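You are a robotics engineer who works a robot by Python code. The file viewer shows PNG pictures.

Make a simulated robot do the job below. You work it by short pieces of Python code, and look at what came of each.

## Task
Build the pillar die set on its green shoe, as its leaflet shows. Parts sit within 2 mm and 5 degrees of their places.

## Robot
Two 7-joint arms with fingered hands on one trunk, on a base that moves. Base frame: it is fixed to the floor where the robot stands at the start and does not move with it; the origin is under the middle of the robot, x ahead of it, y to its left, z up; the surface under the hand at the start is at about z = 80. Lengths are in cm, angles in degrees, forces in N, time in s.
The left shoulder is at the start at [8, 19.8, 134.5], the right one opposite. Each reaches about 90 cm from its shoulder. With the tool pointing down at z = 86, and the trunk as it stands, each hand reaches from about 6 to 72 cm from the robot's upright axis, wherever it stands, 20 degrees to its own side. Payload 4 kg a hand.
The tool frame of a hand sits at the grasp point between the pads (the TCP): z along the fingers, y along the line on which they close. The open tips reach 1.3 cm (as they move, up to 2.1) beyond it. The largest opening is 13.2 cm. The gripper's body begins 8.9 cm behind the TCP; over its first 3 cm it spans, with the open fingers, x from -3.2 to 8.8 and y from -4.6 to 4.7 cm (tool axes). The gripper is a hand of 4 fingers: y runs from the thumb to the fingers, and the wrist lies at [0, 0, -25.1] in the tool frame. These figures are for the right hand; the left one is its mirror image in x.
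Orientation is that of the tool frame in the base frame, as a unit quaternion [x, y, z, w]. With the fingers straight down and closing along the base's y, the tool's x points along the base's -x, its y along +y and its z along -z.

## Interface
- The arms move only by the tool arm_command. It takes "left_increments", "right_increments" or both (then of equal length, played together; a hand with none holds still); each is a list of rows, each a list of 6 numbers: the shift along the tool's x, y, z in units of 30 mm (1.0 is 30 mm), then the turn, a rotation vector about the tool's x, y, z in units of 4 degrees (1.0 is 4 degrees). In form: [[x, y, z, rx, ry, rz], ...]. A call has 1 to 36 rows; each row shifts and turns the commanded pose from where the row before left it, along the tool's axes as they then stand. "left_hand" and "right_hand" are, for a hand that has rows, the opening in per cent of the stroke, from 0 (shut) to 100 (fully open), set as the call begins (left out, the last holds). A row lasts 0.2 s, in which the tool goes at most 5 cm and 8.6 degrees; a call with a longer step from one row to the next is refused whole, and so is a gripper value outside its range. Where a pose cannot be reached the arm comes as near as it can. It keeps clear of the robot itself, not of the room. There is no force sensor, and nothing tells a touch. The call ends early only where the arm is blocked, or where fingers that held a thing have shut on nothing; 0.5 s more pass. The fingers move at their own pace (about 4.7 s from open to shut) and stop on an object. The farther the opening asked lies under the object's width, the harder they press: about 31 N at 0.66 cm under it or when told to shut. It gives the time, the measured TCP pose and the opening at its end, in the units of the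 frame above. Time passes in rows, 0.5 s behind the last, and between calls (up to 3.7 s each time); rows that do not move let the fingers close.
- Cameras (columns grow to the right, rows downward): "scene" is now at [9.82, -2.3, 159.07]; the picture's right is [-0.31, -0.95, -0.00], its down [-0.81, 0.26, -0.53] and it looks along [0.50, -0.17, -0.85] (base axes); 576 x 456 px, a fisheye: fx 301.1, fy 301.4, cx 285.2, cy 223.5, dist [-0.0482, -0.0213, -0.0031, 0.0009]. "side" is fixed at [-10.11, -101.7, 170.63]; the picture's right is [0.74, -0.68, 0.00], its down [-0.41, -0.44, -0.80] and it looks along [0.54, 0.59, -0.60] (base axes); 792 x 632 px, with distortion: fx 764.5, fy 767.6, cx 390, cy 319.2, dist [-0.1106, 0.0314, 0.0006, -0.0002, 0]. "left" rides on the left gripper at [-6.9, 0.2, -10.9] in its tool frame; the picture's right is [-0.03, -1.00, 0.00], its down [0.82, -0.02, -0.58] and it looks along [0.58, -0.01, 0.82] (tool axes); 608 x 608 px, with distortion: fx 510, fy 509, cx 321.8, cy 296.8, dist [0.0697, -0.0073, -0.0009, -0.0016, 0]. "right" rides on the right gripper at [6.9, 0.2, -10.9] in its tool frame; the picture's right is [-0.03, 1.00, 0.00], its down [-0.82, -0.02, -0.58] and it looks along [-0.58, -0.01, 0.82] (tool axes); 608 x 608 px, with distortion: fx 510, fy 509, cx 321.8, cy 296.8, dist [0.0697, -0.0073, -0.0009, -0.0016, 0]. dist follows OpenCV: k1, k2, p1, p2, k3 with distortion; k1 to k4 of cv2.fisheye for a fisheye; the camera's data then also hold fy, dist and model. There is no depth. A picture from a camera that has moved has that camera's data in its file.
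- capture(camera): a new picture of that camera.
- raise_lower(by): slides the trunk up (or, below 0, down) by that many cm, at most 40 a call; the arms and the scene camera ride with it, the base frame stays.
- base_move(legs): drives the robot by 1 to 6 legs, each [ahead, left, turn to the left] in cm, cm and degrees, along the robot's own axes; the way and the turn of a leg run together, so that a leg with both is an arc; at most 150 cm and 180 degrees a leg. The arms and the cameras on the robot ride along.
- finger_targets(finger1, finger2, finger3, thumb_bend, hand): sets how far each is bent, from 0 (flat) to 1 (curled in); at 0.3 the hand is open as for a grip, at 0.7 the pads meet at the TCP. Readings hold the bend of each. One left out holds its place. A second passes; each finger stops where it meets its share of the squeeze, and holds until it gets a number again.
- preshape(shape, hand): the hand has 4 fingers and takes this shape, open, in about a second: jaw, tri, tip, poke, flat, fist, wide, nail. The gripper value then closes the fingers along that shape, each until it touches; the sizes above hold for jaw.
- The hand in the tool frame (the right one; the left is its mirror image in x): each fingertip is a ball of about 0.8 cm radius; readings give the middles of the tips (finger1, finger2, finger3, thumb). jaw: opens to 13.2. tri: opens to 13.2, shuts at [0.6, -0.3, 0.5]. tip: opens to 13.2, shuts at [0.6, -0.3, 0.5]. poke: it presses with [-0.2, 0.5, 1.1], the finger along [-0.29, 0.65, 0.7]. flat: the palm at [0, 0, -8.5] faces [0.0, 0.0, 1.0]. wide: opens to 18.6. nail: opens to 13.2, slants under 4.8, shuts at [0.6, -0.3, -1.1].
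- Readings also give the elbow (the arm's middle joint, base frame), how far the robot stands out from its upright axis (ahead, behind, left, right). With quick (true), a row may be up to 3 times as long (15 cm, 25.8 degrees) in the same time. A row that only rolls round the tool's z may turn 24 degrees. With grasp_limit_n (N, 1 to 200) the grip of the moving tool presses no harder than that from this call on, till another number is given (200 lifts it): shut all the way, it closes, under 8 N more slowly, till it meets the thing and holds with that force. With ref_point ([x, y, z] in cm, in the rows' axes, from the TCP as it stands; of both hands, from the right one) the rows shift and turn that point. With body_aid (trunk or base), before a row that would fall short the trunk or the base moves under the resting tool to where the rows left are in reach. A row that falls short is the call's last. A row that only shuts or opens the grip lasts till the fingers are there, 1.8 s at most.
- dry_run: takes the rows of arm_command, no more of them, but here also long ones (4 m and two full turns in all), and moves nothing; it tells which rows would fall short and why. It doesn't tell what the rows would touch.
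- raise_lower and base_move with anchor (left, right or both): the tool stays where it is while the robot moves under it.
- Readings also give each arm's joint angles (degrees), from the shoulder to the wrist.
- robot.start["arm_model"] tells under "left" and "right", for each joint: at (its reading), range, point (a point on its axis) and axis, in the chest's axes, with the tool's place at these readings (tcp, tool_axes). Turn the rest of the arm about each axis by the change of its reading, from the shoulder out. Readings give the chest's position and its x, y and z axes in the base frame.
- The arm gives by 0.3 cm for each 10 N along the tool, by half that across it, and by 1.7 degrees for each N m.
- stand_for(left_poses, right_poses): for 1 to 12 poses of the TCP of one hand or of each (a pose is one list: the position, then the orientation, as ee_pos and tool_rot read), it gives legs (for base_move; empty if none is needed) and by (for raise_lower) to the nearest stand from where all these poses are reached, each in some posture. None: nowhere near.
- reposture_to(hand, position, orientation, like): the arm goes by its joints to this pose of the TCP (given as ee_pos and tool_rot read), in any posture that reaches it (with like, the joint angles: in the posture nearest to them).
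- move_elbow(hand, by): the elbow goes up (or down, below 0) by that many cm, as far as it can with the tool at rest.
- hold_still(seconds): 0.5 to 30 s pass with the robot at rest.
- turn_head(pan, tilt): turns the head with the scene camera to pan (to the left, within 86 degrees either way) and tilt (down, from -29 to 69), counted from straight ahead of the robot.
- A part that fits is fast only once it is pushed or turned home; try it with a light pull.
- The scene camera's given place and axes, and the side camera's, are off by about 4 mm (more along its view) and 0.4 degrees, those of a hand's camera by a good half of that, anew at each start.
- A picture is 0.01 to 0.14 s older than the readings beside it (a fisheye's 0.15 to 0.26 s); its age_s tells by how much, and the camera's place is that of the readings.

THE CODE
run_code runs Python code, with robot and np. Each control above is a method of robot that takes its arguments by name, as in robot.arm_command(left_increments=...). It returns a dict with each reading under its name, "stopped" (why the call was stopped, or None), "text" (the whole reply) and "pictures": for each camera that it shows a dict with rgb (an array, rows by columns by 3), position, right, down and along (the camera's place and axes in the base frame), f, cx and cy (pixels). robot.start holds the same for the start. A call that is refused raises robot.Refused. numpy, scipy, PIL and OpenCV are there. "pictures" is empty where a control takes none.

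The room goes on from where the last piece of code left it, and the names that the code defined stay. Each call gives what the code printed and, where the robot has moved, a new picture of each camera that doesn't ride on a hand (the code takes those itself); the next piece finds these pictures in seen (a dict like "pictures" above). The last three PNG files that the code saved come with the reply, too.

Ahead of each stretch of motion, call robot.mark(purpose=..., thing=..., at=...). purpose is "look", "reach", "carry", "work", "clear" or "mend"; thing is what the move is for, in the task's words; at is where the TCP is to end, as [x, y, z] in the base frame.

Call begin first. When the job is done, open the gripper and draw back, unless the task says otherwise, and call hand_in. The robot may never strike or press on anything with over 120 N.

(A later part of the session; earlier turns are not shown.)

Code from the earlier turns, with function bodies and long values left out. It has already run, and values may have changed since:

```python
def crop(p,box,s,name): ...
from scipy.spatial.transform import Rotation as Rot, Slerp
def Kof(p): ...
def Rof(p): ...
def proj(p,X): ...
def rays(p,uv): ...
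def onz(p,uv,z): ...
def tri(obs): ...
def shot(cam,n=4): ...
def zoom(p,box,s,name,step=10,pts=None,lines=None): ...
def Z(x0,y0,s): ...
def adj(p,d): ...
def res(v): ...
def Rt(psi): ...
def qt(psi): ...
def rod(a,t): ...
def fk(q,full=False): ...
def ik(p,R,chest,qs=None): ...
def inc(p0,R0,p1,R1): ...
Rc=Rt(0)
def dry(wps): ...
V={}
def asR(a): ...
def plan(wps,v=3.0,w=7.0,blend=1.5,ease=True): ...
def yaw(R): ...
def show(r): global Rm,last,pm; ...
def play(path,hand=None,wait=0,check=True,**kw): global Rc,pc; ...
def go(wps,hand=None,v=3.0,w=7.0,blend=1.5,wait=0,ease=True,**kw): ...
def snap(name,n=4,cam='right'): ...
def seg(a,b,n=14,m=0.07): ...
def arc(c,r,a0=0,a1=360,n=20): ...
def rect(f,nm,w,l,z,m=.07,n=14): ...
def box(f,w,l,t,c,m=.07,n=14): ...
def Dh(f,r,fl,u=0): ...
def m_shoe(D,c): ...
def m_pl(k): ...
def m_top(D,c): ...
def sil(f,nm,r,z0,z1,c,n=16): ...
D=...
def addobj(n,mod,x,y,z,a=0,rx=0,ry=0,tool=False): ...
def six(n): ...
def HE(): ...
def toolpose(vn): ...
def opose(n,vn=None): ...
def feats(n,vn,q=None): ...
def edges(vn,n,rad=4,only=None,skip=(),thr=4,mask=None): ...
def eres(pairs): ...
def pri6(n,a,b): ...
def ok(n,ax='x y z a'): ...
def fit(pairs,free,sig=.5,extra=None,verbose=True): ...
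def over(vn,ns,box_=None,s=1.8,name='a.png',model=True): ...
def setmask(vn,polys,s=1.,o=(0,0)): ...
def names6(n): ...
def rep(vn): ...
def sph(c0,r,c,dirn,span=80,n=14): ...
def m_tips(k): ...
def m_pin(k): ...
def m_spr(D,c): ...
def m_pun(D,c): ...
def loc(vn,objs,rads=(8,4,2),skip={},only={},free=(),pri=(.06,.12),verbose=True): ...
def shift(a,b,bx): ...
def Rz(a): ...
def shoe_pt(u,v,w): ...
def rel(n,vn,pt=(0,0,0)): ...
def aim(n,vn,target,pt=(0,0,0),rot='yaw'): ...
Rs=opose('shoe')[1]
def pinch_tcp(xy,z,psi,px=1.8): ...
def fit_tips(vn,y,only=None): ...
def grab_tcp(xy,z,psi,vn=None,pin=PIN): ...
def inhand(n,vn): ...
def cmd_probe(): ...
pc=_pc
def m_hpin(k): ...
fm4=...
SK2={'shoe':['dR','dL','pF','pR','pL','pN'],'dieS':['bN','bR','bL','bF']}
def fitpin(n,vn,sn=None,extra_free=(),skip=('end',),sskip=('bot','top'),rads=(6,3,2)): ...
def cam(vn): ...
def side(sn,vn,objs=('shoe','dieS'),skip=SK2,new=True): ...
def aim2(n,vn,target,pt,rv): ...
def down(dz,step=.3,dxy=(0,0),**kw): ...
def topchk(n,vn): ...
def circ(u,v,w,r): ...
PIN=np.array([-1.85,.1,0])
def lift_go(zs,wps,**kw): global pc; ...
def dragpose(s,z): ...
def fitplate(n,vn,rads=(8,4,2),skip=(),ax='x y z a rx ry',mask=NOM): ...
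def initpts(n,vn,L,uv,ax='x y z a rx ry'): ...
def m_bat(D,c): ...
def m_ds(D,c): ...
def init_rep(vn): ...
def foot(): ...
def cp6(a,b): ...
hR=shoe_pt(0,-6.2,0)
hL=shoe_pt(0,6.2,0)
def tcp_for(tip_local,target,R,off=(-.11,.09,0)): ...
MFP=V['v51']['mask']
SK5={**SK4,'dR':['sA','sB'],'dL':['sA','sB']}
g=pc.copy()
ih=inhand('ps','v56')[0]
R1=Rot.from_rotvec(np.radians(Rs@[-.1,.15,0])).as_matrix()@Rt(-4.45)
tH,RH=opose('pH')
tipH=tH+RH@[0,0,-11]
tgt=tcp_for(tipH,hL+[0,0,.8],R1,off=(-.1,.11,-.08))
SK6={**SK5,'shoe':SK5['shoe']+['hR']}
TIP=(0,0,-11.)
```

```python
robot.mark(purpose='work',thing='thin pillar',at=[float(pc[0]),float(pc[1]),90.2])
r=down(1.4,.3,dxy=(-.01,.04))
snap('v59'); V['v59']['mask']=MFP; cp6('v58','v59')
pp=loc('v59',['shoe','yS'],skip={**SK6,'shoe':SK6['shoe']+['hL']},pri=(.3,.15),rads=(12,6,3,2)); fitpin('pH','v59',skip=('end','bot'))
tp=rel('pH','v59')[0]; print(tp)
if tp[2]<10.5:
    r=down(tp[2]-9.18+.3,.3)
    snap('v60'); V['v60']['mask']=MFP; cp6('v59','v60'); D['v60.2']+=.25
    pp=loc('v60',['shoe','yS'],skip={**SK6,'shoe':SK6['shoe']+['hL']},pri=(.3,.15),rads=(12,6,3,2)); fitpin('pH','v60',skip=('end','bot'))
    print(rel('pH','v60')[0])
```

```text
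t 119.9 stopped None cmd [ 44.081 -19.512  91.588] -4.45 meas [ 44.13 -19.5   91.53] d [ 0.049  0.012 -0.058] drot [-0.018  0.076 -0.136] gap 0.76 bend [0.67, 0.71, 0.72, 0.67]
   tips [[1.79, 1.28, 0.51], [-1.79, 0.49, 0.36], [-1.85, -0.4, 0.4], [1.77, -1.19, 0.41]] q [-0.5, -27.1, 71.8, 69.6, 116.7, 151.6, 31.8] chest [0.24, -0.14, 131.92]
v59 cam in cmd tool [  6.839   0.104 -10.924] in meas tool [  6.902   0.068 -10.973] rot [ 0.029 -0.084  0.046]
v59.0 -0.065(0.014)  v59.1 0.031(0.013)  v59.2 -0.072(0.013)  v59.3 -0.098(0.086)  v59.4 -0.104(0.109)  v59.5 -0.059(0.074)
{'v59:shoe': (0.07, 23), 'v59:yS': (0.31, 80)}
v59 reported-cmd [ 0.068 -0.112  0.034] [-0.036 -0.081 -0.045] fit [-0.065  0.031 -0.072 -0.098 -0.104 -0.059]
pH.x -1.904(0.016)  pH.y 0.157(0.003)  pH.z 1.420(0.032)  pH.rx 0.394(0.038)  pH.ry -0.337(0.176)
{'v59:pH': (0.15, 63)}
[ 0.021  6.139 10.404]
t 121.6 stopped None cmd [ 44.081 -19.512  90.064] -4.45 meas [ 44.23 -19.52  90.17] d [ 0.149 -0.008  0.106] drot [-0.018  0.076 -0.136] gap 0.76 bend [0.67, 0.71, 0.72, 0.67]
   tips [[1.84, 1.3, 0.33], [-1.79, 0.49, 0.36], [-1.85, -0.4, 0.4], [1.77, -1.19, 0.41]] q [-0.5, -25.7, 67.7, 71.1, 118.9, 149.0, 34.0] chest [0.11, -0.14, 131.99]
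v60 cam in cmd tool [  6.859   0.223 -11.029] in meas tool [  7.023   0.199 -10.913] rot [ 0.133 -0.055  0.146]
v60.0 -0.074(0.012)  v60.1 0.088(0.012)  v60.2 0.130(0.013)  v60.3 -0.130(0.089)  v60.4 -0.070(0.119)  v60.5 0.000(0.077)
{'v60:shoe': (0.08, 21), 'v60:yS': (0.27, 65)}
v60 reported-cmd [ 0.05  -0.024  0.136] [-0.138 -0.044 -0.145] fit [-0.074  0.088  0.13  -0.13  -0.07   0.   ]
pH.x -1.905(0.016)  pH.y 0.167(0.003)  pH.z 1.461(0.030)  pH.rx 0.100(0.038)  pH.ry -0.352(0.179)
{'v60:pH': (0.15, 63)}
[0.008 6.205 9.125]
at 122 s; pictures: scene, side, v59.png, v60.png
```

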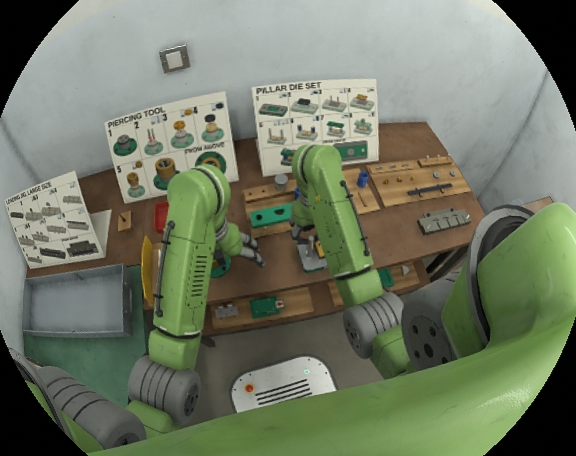

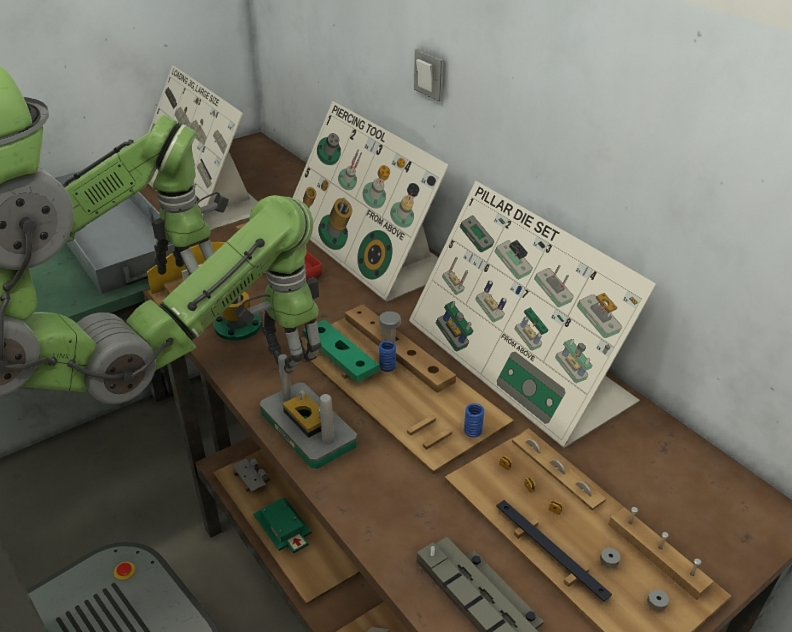

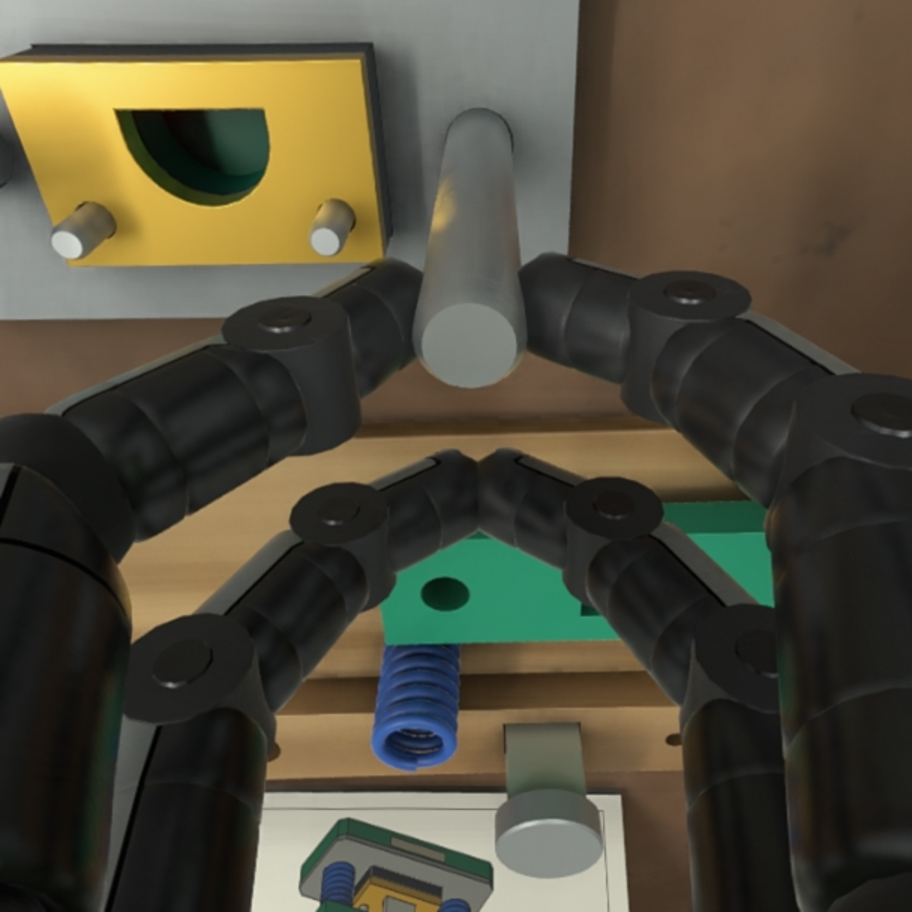

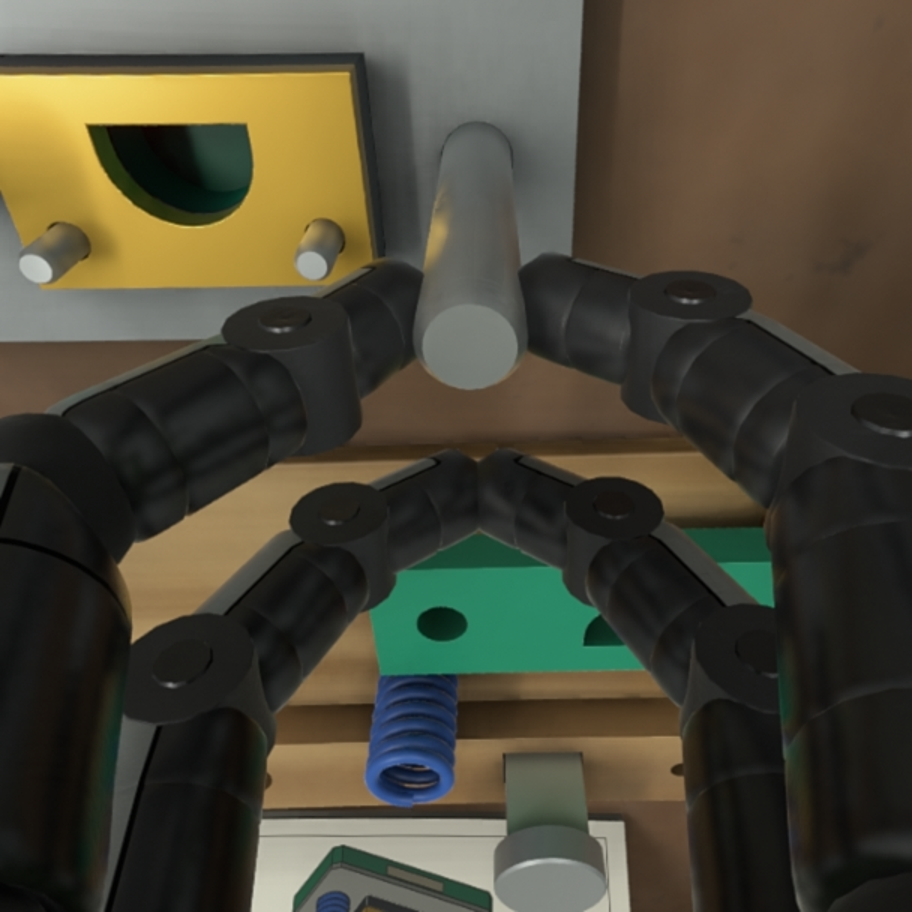

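```python
g2=grab_tcp(opose('sp2')[0],85.55,-85,None,PIN); g1=grab_tcp(opose('sp1')[0],85.55,8,None,PIN)
tL=grab_tcp(hL,97.5,-17,None,PIN); tR=grab_tcp(hR,97.5,8,None,PIN)
print(dry([(pc+[0,0,5],-4.45),(g2+[0,0,8],-85),(g2,-85),(g2+[0,0,10],-85),(tL,-17),(tL-[0,0,11],-17)]))
print(dry([(pc+[0,0,5],-4.45),(g1+[0,0,8],8),(g1,8),(g1+[0,0,10],8),(tR,8),(tR-[0,0,11],8)]))
for a in(86,-94): print(dry([(pc+[0,0,5],-4.45),([56.7,-15.6,93],a),([56.7,-15.6,83.3],a),([56.7,-15.6,94],a),([50,-20,95],-4),([41.6,-25.3,94.5],-a-8),([41.6,-25.3,88],-a-8)]))
print(dry([(pc+[0,0,5],-4.45),([66,-19,93],-4),([66,-19,87],-4),([66,-19,95],-4),([41.3,-25.3,97],-4),([41.3,-25.3,89],-4)]))
```

```text
every row is in reach
every row is in reach
every row is in reach
every row is in reach
right hand would fall short: row 5 (row 5: the arm would meet the robot's body; short by 0.5 cm and 0.0 degrees; another posture of the arm reaches the last pose; with body_aid the robot looks for a place from which the rows are in reach)
at 122 s; pictures: scene, side
```

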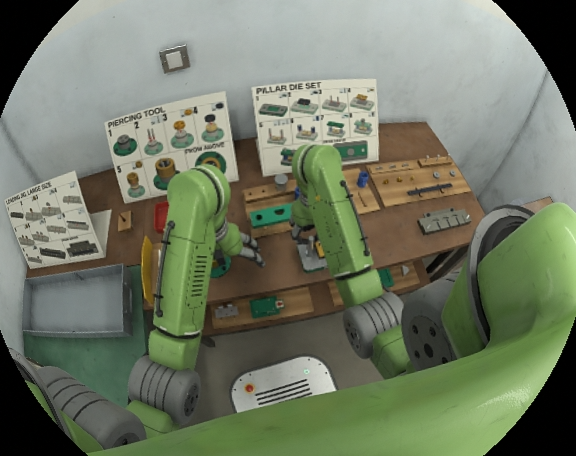

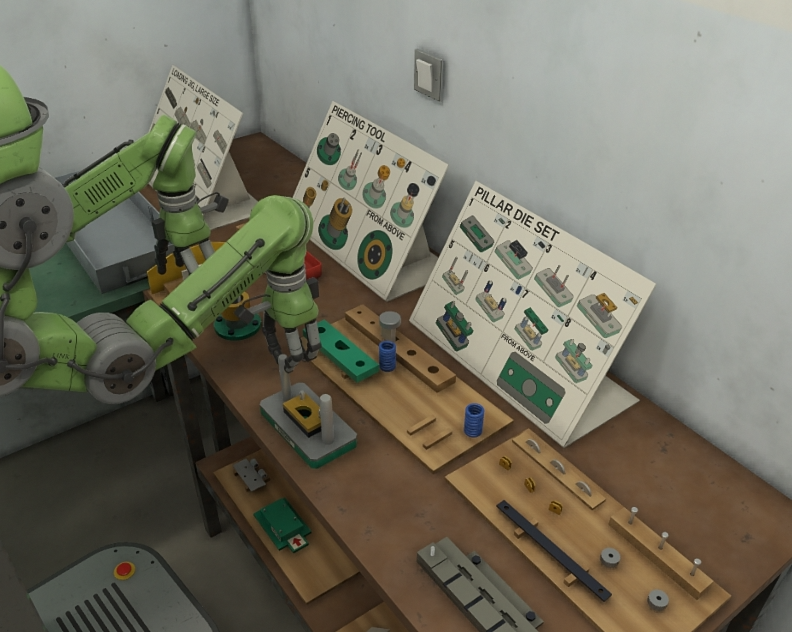

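```python
robot.mark(purpose='clear',thing='thin pillar',at=[44.1,-19.5,94.5])
r=play([(pc+[0,0,.2],Rc)],hand=33,wait=3)
r=go([(pc+[0,0,3.5],-4.45),([45.5,-20.5,96],-14)],v=2.2,blend=1)
snap('v61'); V['v61']['mask']=MFP; 
robot.mark(purpose='reach',thing='first spring',at=[float(x) for x in g2])
g2=grab_tcp(opose('sp2')[0],85.55,-85,None,np.array([-1.85,.13,0]))-[-.03,.08,-.05]
r=go([([55,-23.5,95],-65),(g2+[0,0,6.5],-85),(g2+[0,0,3.3],-85)],v=2.6,w=7.5,wait=1)
snap('v62'); init_rep('v62')
pp=loc('v62',['sp2'],pri=(.1,.1),rads=(12,6,3,2)); print(inhand('sp2','v62')[0])
over('v62',['sp2','top2','pun'],name='v62.png')
```

```text
t 122.8 stopped None cmd [ 44.081 -19.512  90.264] -4.45 meas [ 44.01 -19.54  90.11] d [-0.071 -0.028 -0.154] drot [-0.018  0.076 -0.136] gap 4.33 bend [0.57, 0.59, 0.59, 0.56]
   tips [[1.74, 3.03, 0.53], [-1.8, 2.77, 0.45], [-1.81, -2.73, 0.46], [1.84, -3.03, 0.51]] q [-0.5, -25.9, 67.7, 71.2, 118.8, 149.1, 33.9] chest [0.15, -0.16, 131.98]
t 124.3 stopped None cmd [ 45.5 -20.5  96. ] -14.0 meas [ 45.58 -20.55  95.93] d [ 0.08 -0.05 -0.07] drot [ 0.    0.   -0.25] gap 4.43 bend [0.57, 0.56, 0.57, 0.56]
   tips [[1.74, 3.03, 0.53], [-1.85, 3.02, 0.65], [-1.83, -3.01, 0.69], [1.84, -3.03, 0.51]] q [1.2, -25.4, 81.4, 61.3, 108.6, 161.0, 31.6] chest [0.09, -0.0, 131.87]
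v61 cam in cmd tool [  6.837   0.181 -11.04 ] in meas tool [  6.928   0.18  -11.11 ] rot [0.018 0.045 0.194]
t 127.3 stopped None cmd [ 61.383 -25.39   88.9  ] -85.0 meas [ 61.63 -25.54  88.7 ] d [ 0.247 -0.15  -0.2  ] drot [-0.007  0.162 -0.056] gap 4.43 bend [0.57, 0.56, 0.57, 0.56]
   tips [[1.74, 3.03, 0.53], [-1.85, 3.02, 0.65], [-1.83, -3.01, 0.69], [1.84, -3.03, 0.51]] q [6.1, 34.4, 8.0, 65.4, 127.5, 137.9, 116.7] chest [0.31, 0.0, 131.9]
v62 cam in cmd tool [  6.777   0.329 -10.81 ] in meas tool [  6.95    0.058 -11.009] rot [ 0.257 -0.15   0.263]
v62.0 0.015(0.007)  v62.1 0.156(0.012)  v62.2 -0.183(0.022)  v62.3 0.083(0.084)  v62.4 0.128(0.070)  v62.5 0.000(0.100)
{'v62:sp2': (0.35, 80)}
v62 reported-cmd [ 0.061 -0.145 -0.071] [-0.172  0.243 -0.263] fit [ 0.015  0.156 -0.183  0.083  0.128  0.   ]
[-1.775  0.083 -2.336]
at 127 s; pictures: scene, side, v61.png, v62.png
```

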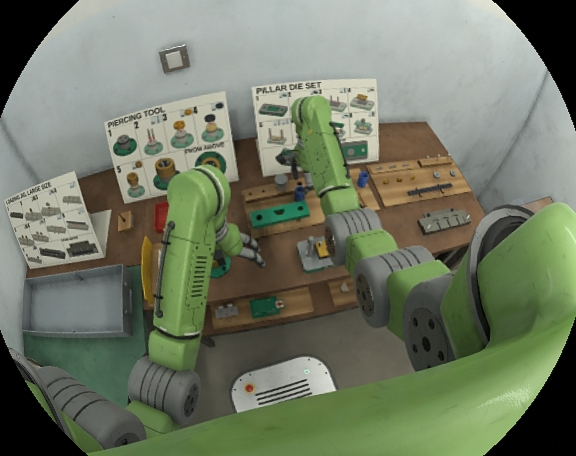

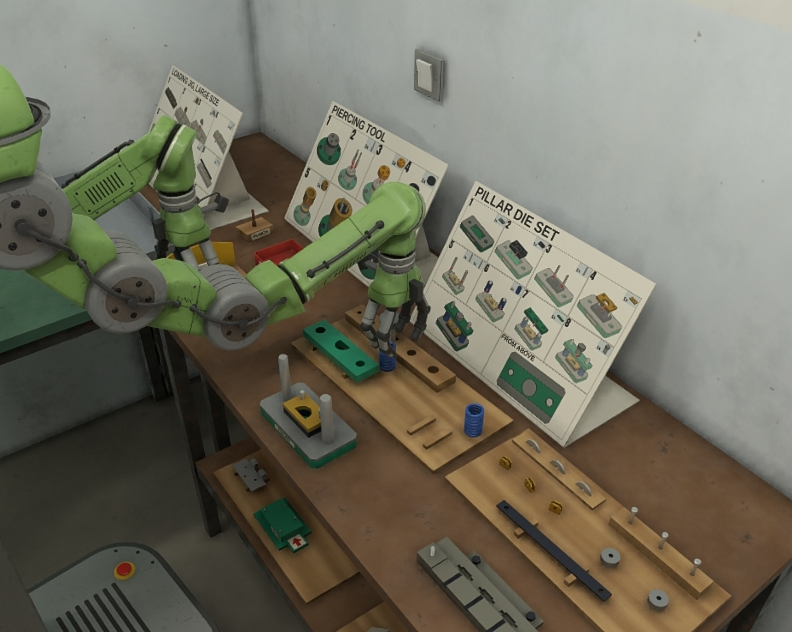

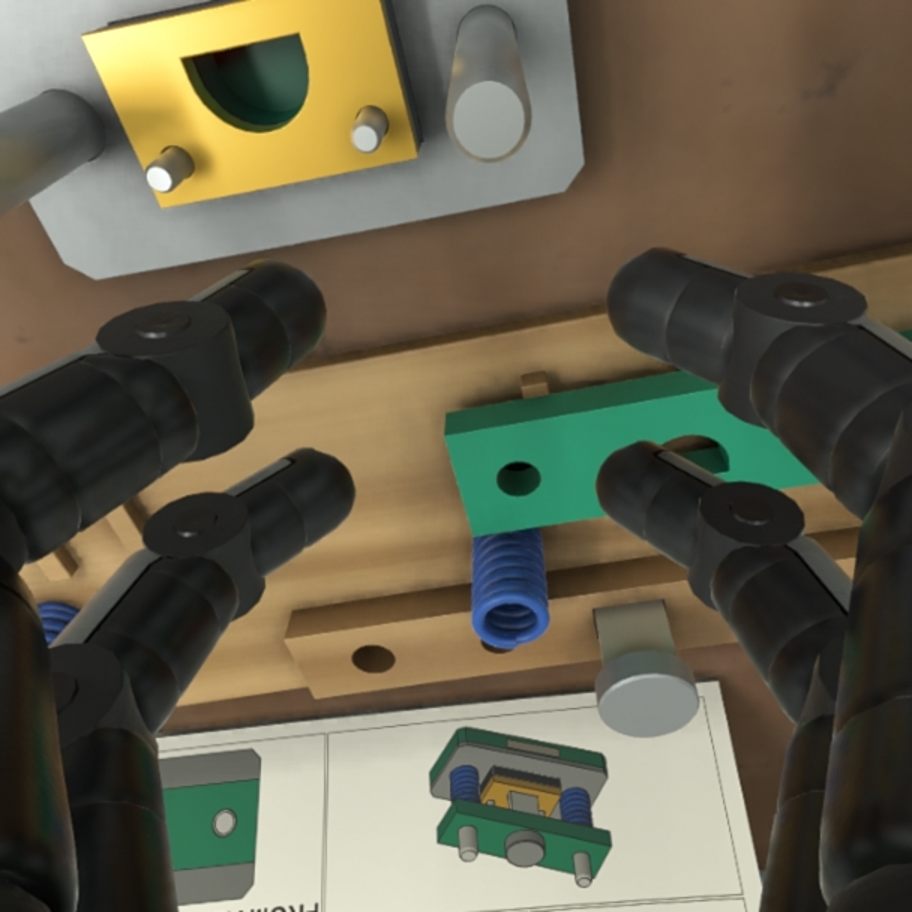

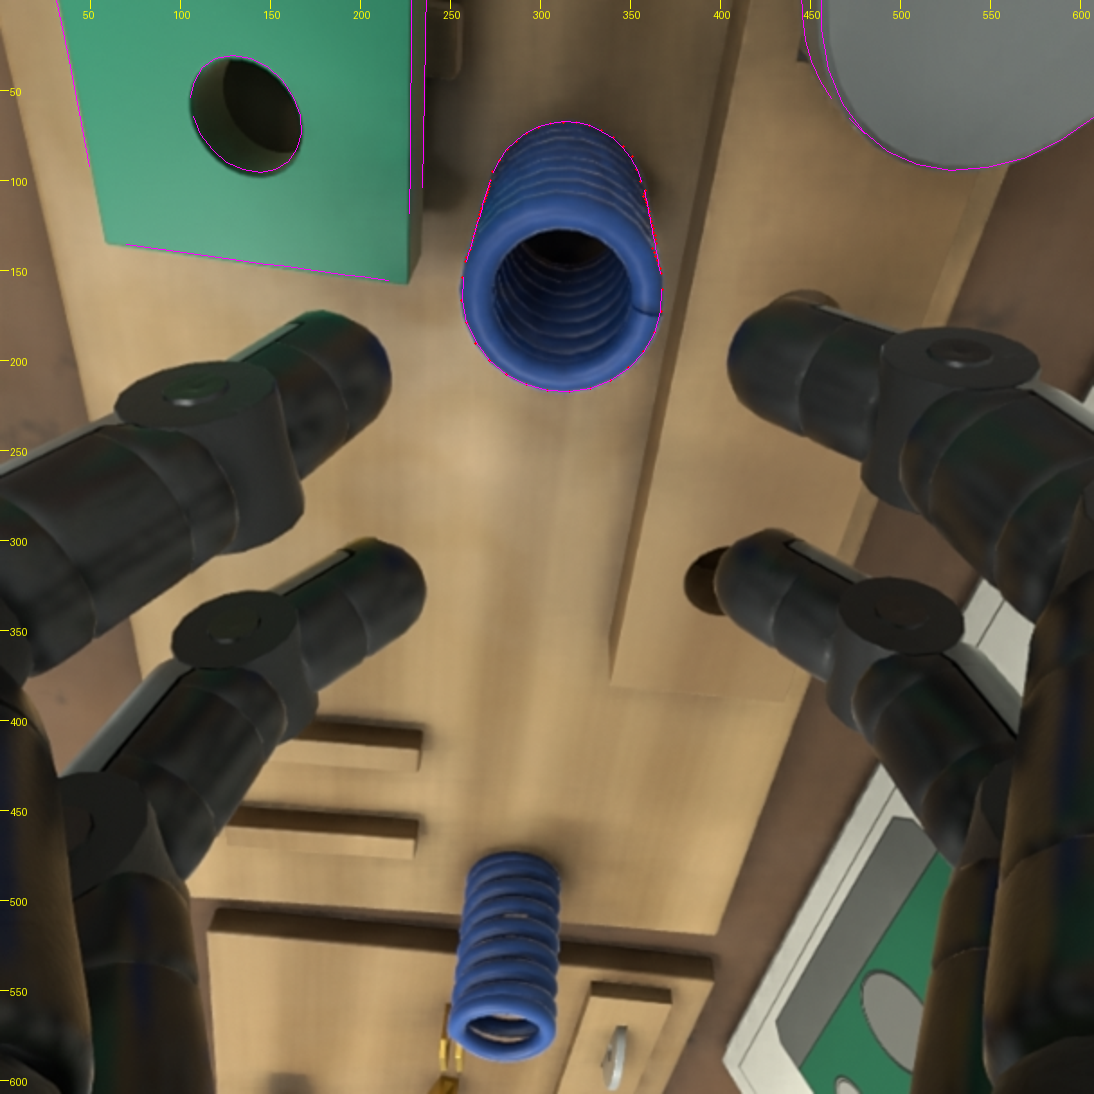

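```python
g=pc+Rz(-85)@[.04,-.02,-3.3]
r=go([(g,-85)],v=1.1)
snap('v63'); cp6('v62','v63'); pp=loc('v63',['sp2'],pri=(.1,.1),rads=(12,6,3,2)); ih=inhand('sp2','v63')[0]; print(ih)
```

```text
t 128.8 stopped None cmd [ 61.367 -25.432  85.6  ] -85.0 meas [ 61.44 -25.55  85.43] d [ 0.073 -0.118 -0.17 ] drot [-0.084  0.077 -0.056] gap 4.43 bend [0.57, 0.56, 0.57, 0.56]
   tips [[1.74, 3.03, 0.53], [-1.85, 3.02, 0.65], [-1.83, -3.01, 0.69], [1.84, -3.03, 0.51]] q [6.1, 34.8, 4.3, 64.0, 133.3, 129.4, 122.5] chest [0.31, 0.0, 131.9]
v63 cam in cmd tool [  6.736   0.131 -10.82 ] in meas tool [  6.845   0.045 -10.999] rot [ 0.144 -0.037  0.183]
v63.0 -0.000(0.004)  v63.1 0.137(0.007)  v63.2 -0.111(0.014)  v63.3 0.146(0.083)  v63.4 0.031(0.059)  v63.5 0.001(0.100)
{'v63:sp2': (0.24, 80)}
v63 reported-cmd [-0.103 -0.18  -0.075] [-0.05   0.14  -0.183] fit [-0.     0.137 -0.111  0.146  0.031  0.001]
[-1.838  0.115  0.889]
at 129 s; pictures: scene, side, v63.png
```

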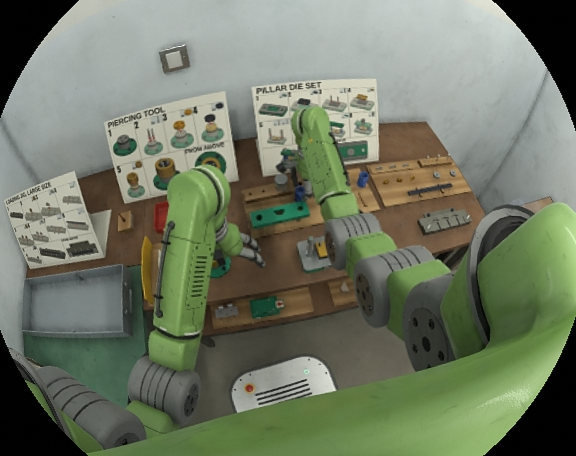

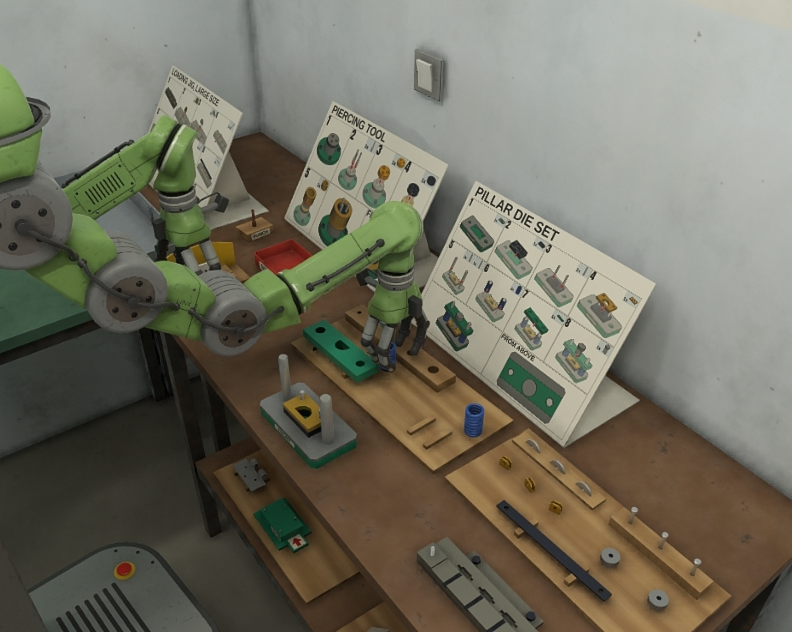

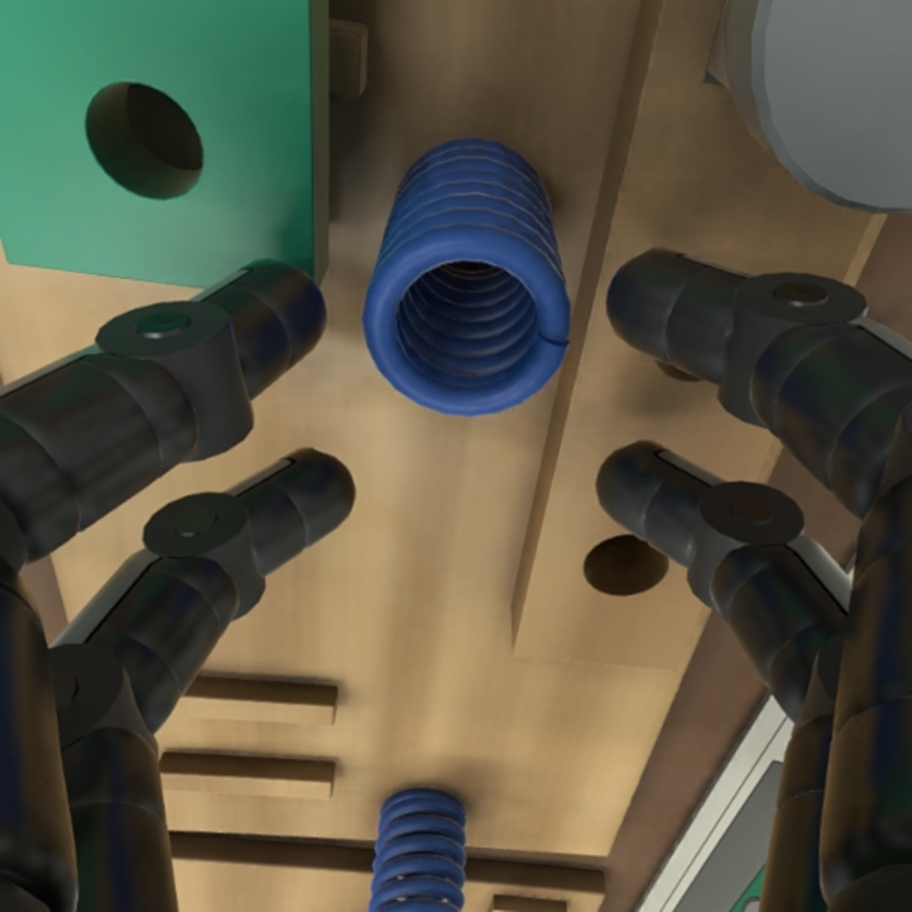

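```python
r=play([],hand=0,wait=8,grasp_limit_n=14)
robot.mark(purpose='carry',thing='first spring',at=[float(tL[0]),float(tL[1]),86.7])
r=play([(pc+[0,0,z],Rc) for z in(.4,1.2,2.4,3.8)])
addobj('sH','spr',-1.84,.12,.89,tool=True)
def fitspr(n,vn,sn=None,rads=(8,4,2),skip=()):
    m=np.zeros((608,608),bool); m[168:250,:275]=True; m[168:250,350:]=True
    prs=[(vn,n)]+([(sn,n)] if sn else [])
    for rad in rads:
        edges(vn,n,rad,mask=m,thr=3,skip=skip)
        if sn: edges(sn,n,1.5,thr=3)
        fit(prs,ok(n,'x y z rx ry'),sig=max(.6,rad/4),verbose=rad==rads[-1])
snap('v64'); fitspr('sH','v64'); over('v64',['sH'],(200,60,440,320),4,name='v64.png')
# pillar tops from the earlier picture
V['v61']['mask']=MFP.copy(); V['v61']['mask'][:165]=False; init_rep('v61')
pp=loc('v61',['shoe','yS'],skip={**SK6,'shoe':SK6['shoe']+['hL']},pri=(.15,.15))
side('s64','v64',objs=('shoe',),skip={'shoe':SK2['shoe']+['hR','hL']})
addobj('PL','ps',*shoe_pt(0,6.2,9.17));addobj('PR','pb',*shoe_pt(0,-6.2,9.17))
def footP(ns=('PR','PL')):
    return np.concatenate([np.r_[(rel(n,None,(0,0,-10))[0][:2]-[0,-6.2 if n=='PR' else 6.2])/.012] for n in ns])
prs=[('v61','PL'),('v61','PR'),('s64','PL'),('s64','PR')]
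for rad in(5,3,2):
    for a_,b_ in prs: edges(a_,b_,rad if a_[0]=='v' else 1.5,thr=2.5)
    fit(prs,ok('PL','x y z rx ry')+ok('PR','x y z rx ry'),extra=footP,verbose=rad==2)
print(rel('PL',None)[0],rel('PR',None)[0])
```

```text
t 132.1 stopped None cmd [ 61.367 -25.432  85.6  ] -85.0 meas [ 61.45 -25.56  85.39] d [ 0.083 -0.128 -0.21 ] drot [-0.084  0.077 -0.056] gap 1.68 bend [0.62, 0.71, 0.71, 0.63]
   tips [[1.73, 2.12, 0.51], [-1.76, 0.49, 0.43], [-1.74, -0.55, 0.36], [1.77, -1.9, 0.52]] q [6.1, 34.9, 4.3, 63.9, 133.4, 129.3, 122.5] chest [0.3, 0.0, 131.9]
t 133.3 stopped None cmd [ 61.367 -25.432  89.4  ] -85.0 meas [ 61.32 -25.5   89.3 ] d [-0.047 -0.068 -0.1  ] drot [-0.162 -0.007 -0.218] gap 1.67 bend [0.62, 0.71, 0.71, 0.63]
   tips [[1.73, 2.12, 0.51], [-1.76, 0.49, 0.43], [-1.74, -0.55, 0.36], [1.77, -1.9, 0.52]] q [6.1, 33.5, 9.4, 66.2, 126.0, 139.9, 115.1] chest [0.3, 0.0, 131.9]
v64 cam in cmd tool [  6.848   0.    -10.91 ] in meas tool [  6.881   0.025 -11.029] rot [ 0.144 -0.169  0.174]
sH.x -1.885(0.022)  sH.y 0.224(0.009)  sH.z 0.949(0.028)  sH.rx 0.388(0.148)  sH.ry -1.025(0.242)
{'v64:sH': (0.19, 55)}
v61.0 -0.020(0.022)  v61.1 0.050(0.017)  v61.2 -0.160(0.016)  v61.3 -0.016(0.076)  v61.4 0.144(0.097)  v61.5 -0.224(0.062)
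{'v61:shoe': (0.09, 36), 'v61:yS': (0.23, 77)}
v61 reported-cmd [ 0.041 -0.057  0.135] [-0.006  0.048 -0.194] fit [-0.02   0.05  -0.16  -0.016  0.144 -0.224]
s64.u 0.037(0.054)  s64.v 0.033(0.041)
{'s64:shoe': (0.07, 75)}
PL.x 42.157(0.007)  PL.y -19.104(0.004)  PL.z 91.644(0.029)  PL.rx -0.085(0.053)  PL.ry 0.222(0.077)  PR.x 41.114(0.018)  PR.y -31.508(0.033)  PR.z 91.734(0.043)  PR.rx 0.218(0.212)  PR.ry -0.239(0.145)
{'v61:PL': (0.13, 56), 'v61:PR': (0.26, 12), 's64:PL': (0.26, 54), 's64:PR': (0.15, 53)}
[0.042 6.206 9.111] [-0.035 -6.241  9.202]
at 133 s; pictures: scene, side, v64.png
```

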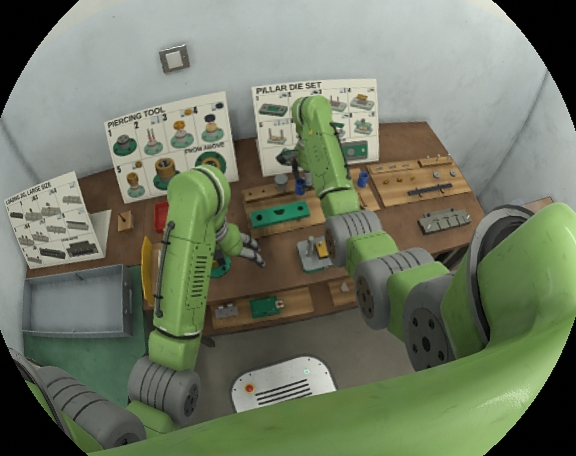

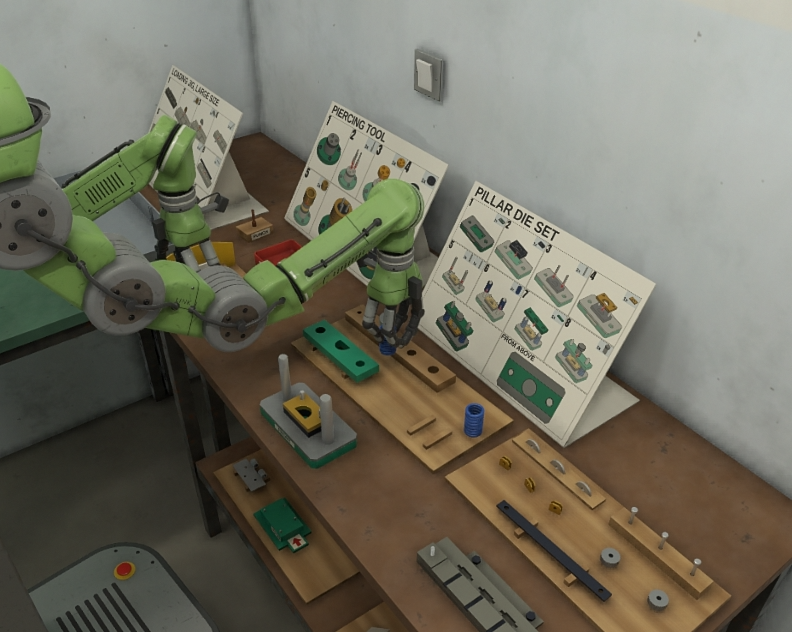

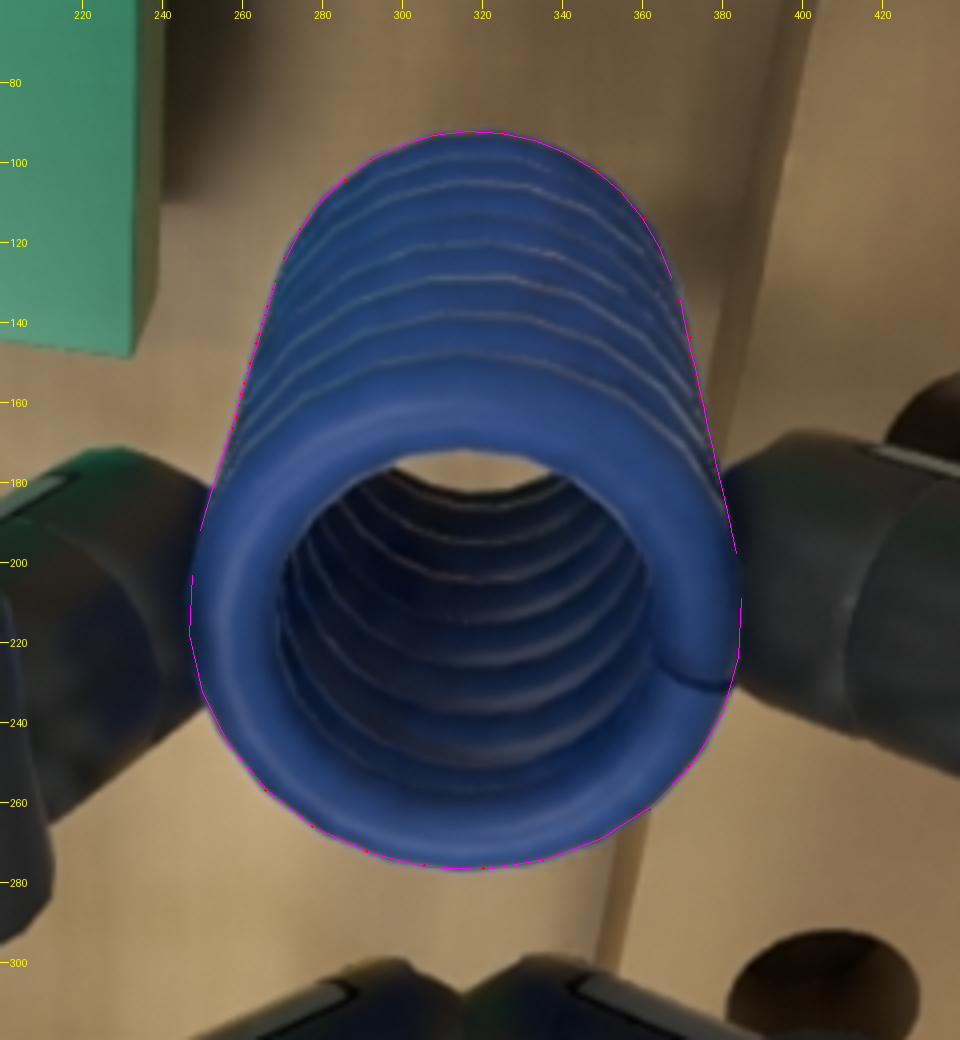

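```python
R1=Rot.from_rotvec(np.radians(Rz(-17)@[-.2,.5,0])).as_matrix()@Rt(-17)
tH,RH=opose('sH'); tipH=tH+RH@[0,0,-5]; TIP=(0,0,-5.)
tgt=tcp_for(tipH,shoe_pt(.03,6.2,9.15+.8),R1,off=(-.06,.07,-.1))
r=go([([57,-23.5,96],-62),(tgt+[2.5,-.5,1.2],R1),(tgt,R1)],v=2.4,w=7.5,wait=1)
snap('v65'); setmask('v65',fm4+[[(400,135),(550,135),(590,330),(560,420),(380,420),(360,330)],[(150,300),(330,250),(420,270),(420,400),(150,400)],[(530,260),(600,245),(830,280),(830,400),(530,400)]],1.5); MFS=V['v65']['mask']; init_rep('v65')
SK7={**SK6,'shoe':SK6['shoe']+['hL']}
pp=loc('v65',['shoe','yS'],skip=SK7,pri=(.15,.15)); side('s65','v65',objs=('shoe',),skip=SK7)
fitspr('sH','v65','s65'); print(rel('sH','v65',TIP))
over('v65',['sH','shoe','yS','PL'],(0,0,458,300),2.6,'v65.png'); over('s65',['sH','PL'],(255,310,315,400),11,name='b.png')
```

```text
t 136.4 stopped None cmd [ 43.885 -19.948  96.618] -17.0 meas [ 44.09 -20.07  96.49] d [ 0.205 -0.122 -0.128] drot [ 0.031  0.16  -0.493] gap 1.68 bend [0.62, 0.71, 0.71, 0.63]
   tips [[1.73, 2.12, 0.51], [-1.76, 0.49, 0.43], [-1.74, -0.55, 0.36], [1.77, -1.9, 0.52]] q [0.4, -32.0, 90.3, 58.3, 108.6, 160.9, 35.6] chest [0.24, -0.08, 131.39]
v65 cam in cmd tool [  6.838   0.178 -10.903] in meas tool [  7.104   0.171 -11.009] rot [0.072 0.226 0.405]
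v65.0 -0.005(0.028)  v65.1 -0.001(0.020)  v65.2 -0.066(0.019)  v65.3 -0.055(0.080)  v65.4 0.094(0.128)  v65.5 -0.403(0.075)
{'v65:shoe': (0.13, 31), 'v65:yS': (0.27, 76)}
v65 reported-cmd [-0.008 -0.086 -0.023] [-0.007  0.237 -0.405] fit [-0.005 -0.001 -0.066 -0.055  0.094 -0.403]
s65.u 0.033(0.053)  s65.v 0.035(0.041)
{'s65:shoe': (0.07, 74)}
sH.x -1.831(0.017)  sH.y 0.210(0.011)  sH.z 0.883(0.021)  sH.rx 0.703(0.183)  sH.ry -0.336(0.202)
{'v65:sH': (0.44, 54), 's65:sH': (0.56, 73)}
(array([0.085, 6.155, 9.919]), array([  0.448,   0.189, -12.955]))
at 136 s; pictures: scene, side, v65.png, b.png
```

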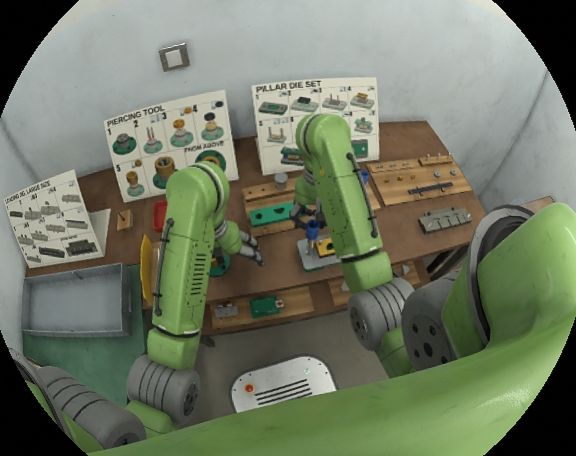

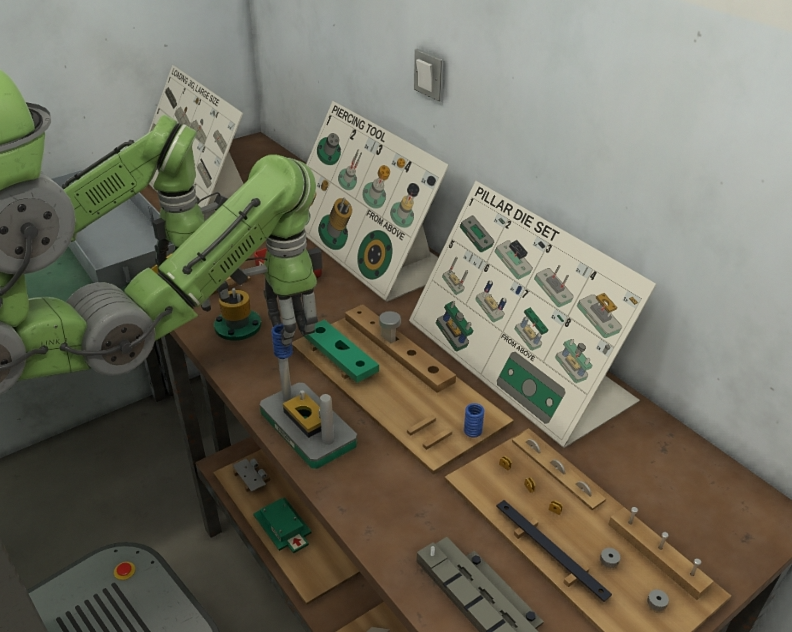

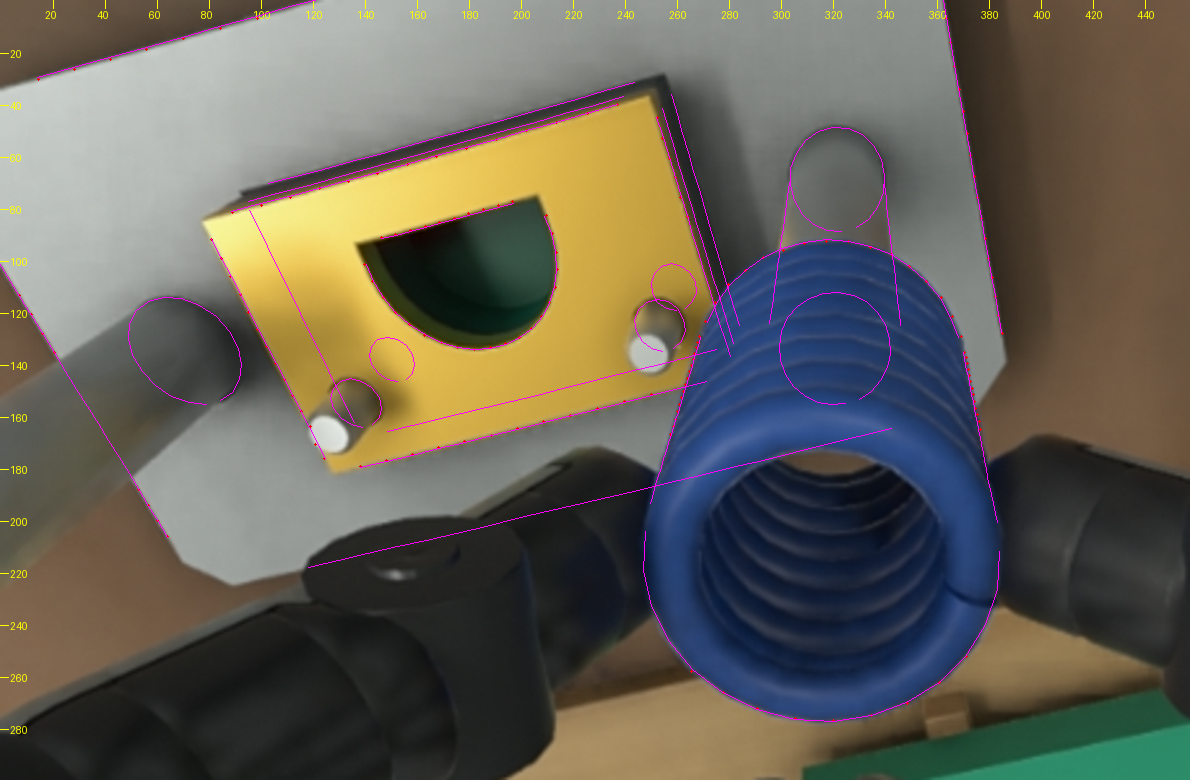

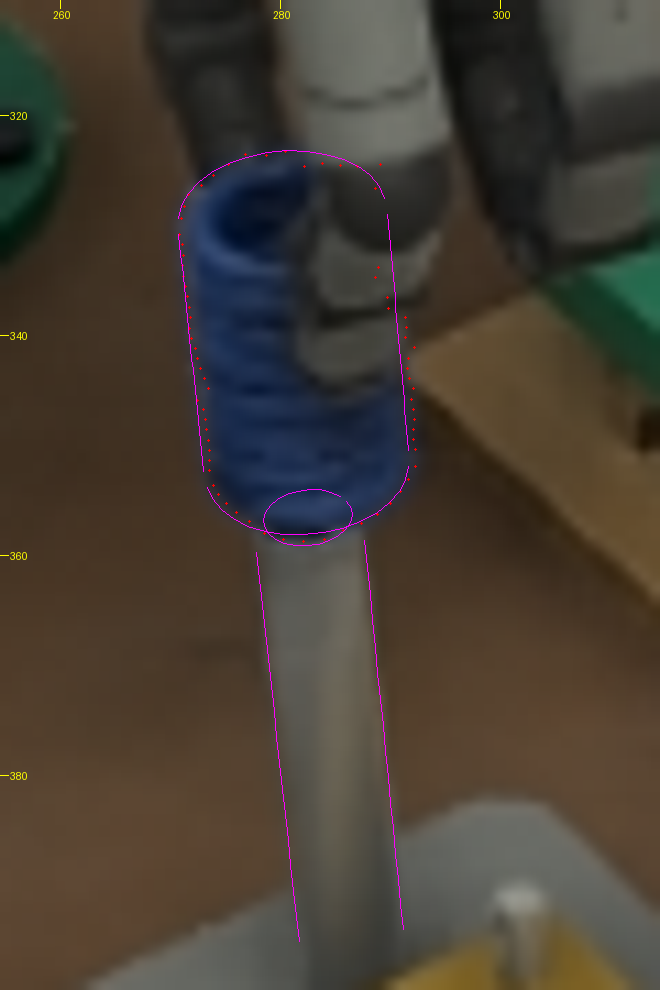

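```python
import inspect
robot.mark(purpose='carry',thing='first spring',at=[float(pc[0]-.07),float(pc[1]+.05),86.7])
r=down(2.0,.4,dxy=(-.06,.04))
snap('v66'); init_rep('v66'); V['v66']['mask']=MFS
loc('v66',['shoe','yS'],skip=SK7,pri=(.15,.15))
print([D[k] for k in ok('sH','x y z rx ry')])
fitspr('sH','v66')
print(rel('sH','v66',(0,0,-5)),rel('sH','v66'))
```

```text
t 137.7 stopped None cmd [ 43.828 -19.903  94.618] -17.0 meas [ 43.99 -19.98  94.42] d [ 0.162 -0.077 -0.198] drot [ 0.033  0.16  -0.022] gap 1.68 bend [0.62, 0.71, 0.71, 0.63]
   tips [[1.73, 2.12, 0.51], [-1.76, 0.49, 0.43], [-1.74, -0.55, 0.36], [1.77, -1.9, 0.52]] q [0.3, -30.5, 83.7, 62.6, 111.2, 158.1, 37.8] chest [0.22, -0.09, 131.39]
v66 cam in cmd tool [  6.818   0.106 -10.783] in meas tool [  7.029   0.126 -10.96 ] rot [0.068 0.157 0.031]
v66.0 -0.012(0.022)  v66.1 0.004(0.018)  v66.2 -0.090(0.017)  v66.3 -0.051(0.085)  v66.4 0.122(0.121)  v66.5 -0.075(0.067)
{'v66:shoe': (0.11, 29), 'v66:yS': (0.2, 65)}
v66 reported-cmd [ 0.016 -0.121 -0.136] [-0.019  0.17  -0.031] fit [-0.012  0.004 -0.09  -0.051  0.122 -0.075]
[np.float64(-1.830819673249728), np.float64(0.20969364350732395), np.float64(0.8826985976125425), np.float64(0.7028871542408744), np.float64(-0.3361896016278523)]
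sH.x -1.926(0.021)  sH.y 0.231(0.009)  sH.z 1.009(0.027)  sH.rx 0.464(0.158)  sH.ry -1.218(0.237)
{'v66:sH': (0.21, 55)}
(array([-0.005,  6.195,  8.024]), array([  0.111,  -0.634, -12.624])) (array([-0.061,  6.192, 13.024]), array([  0.111,  -0.634, -12.624]))
at 138 s; pictures: scene, side, v66.png
```

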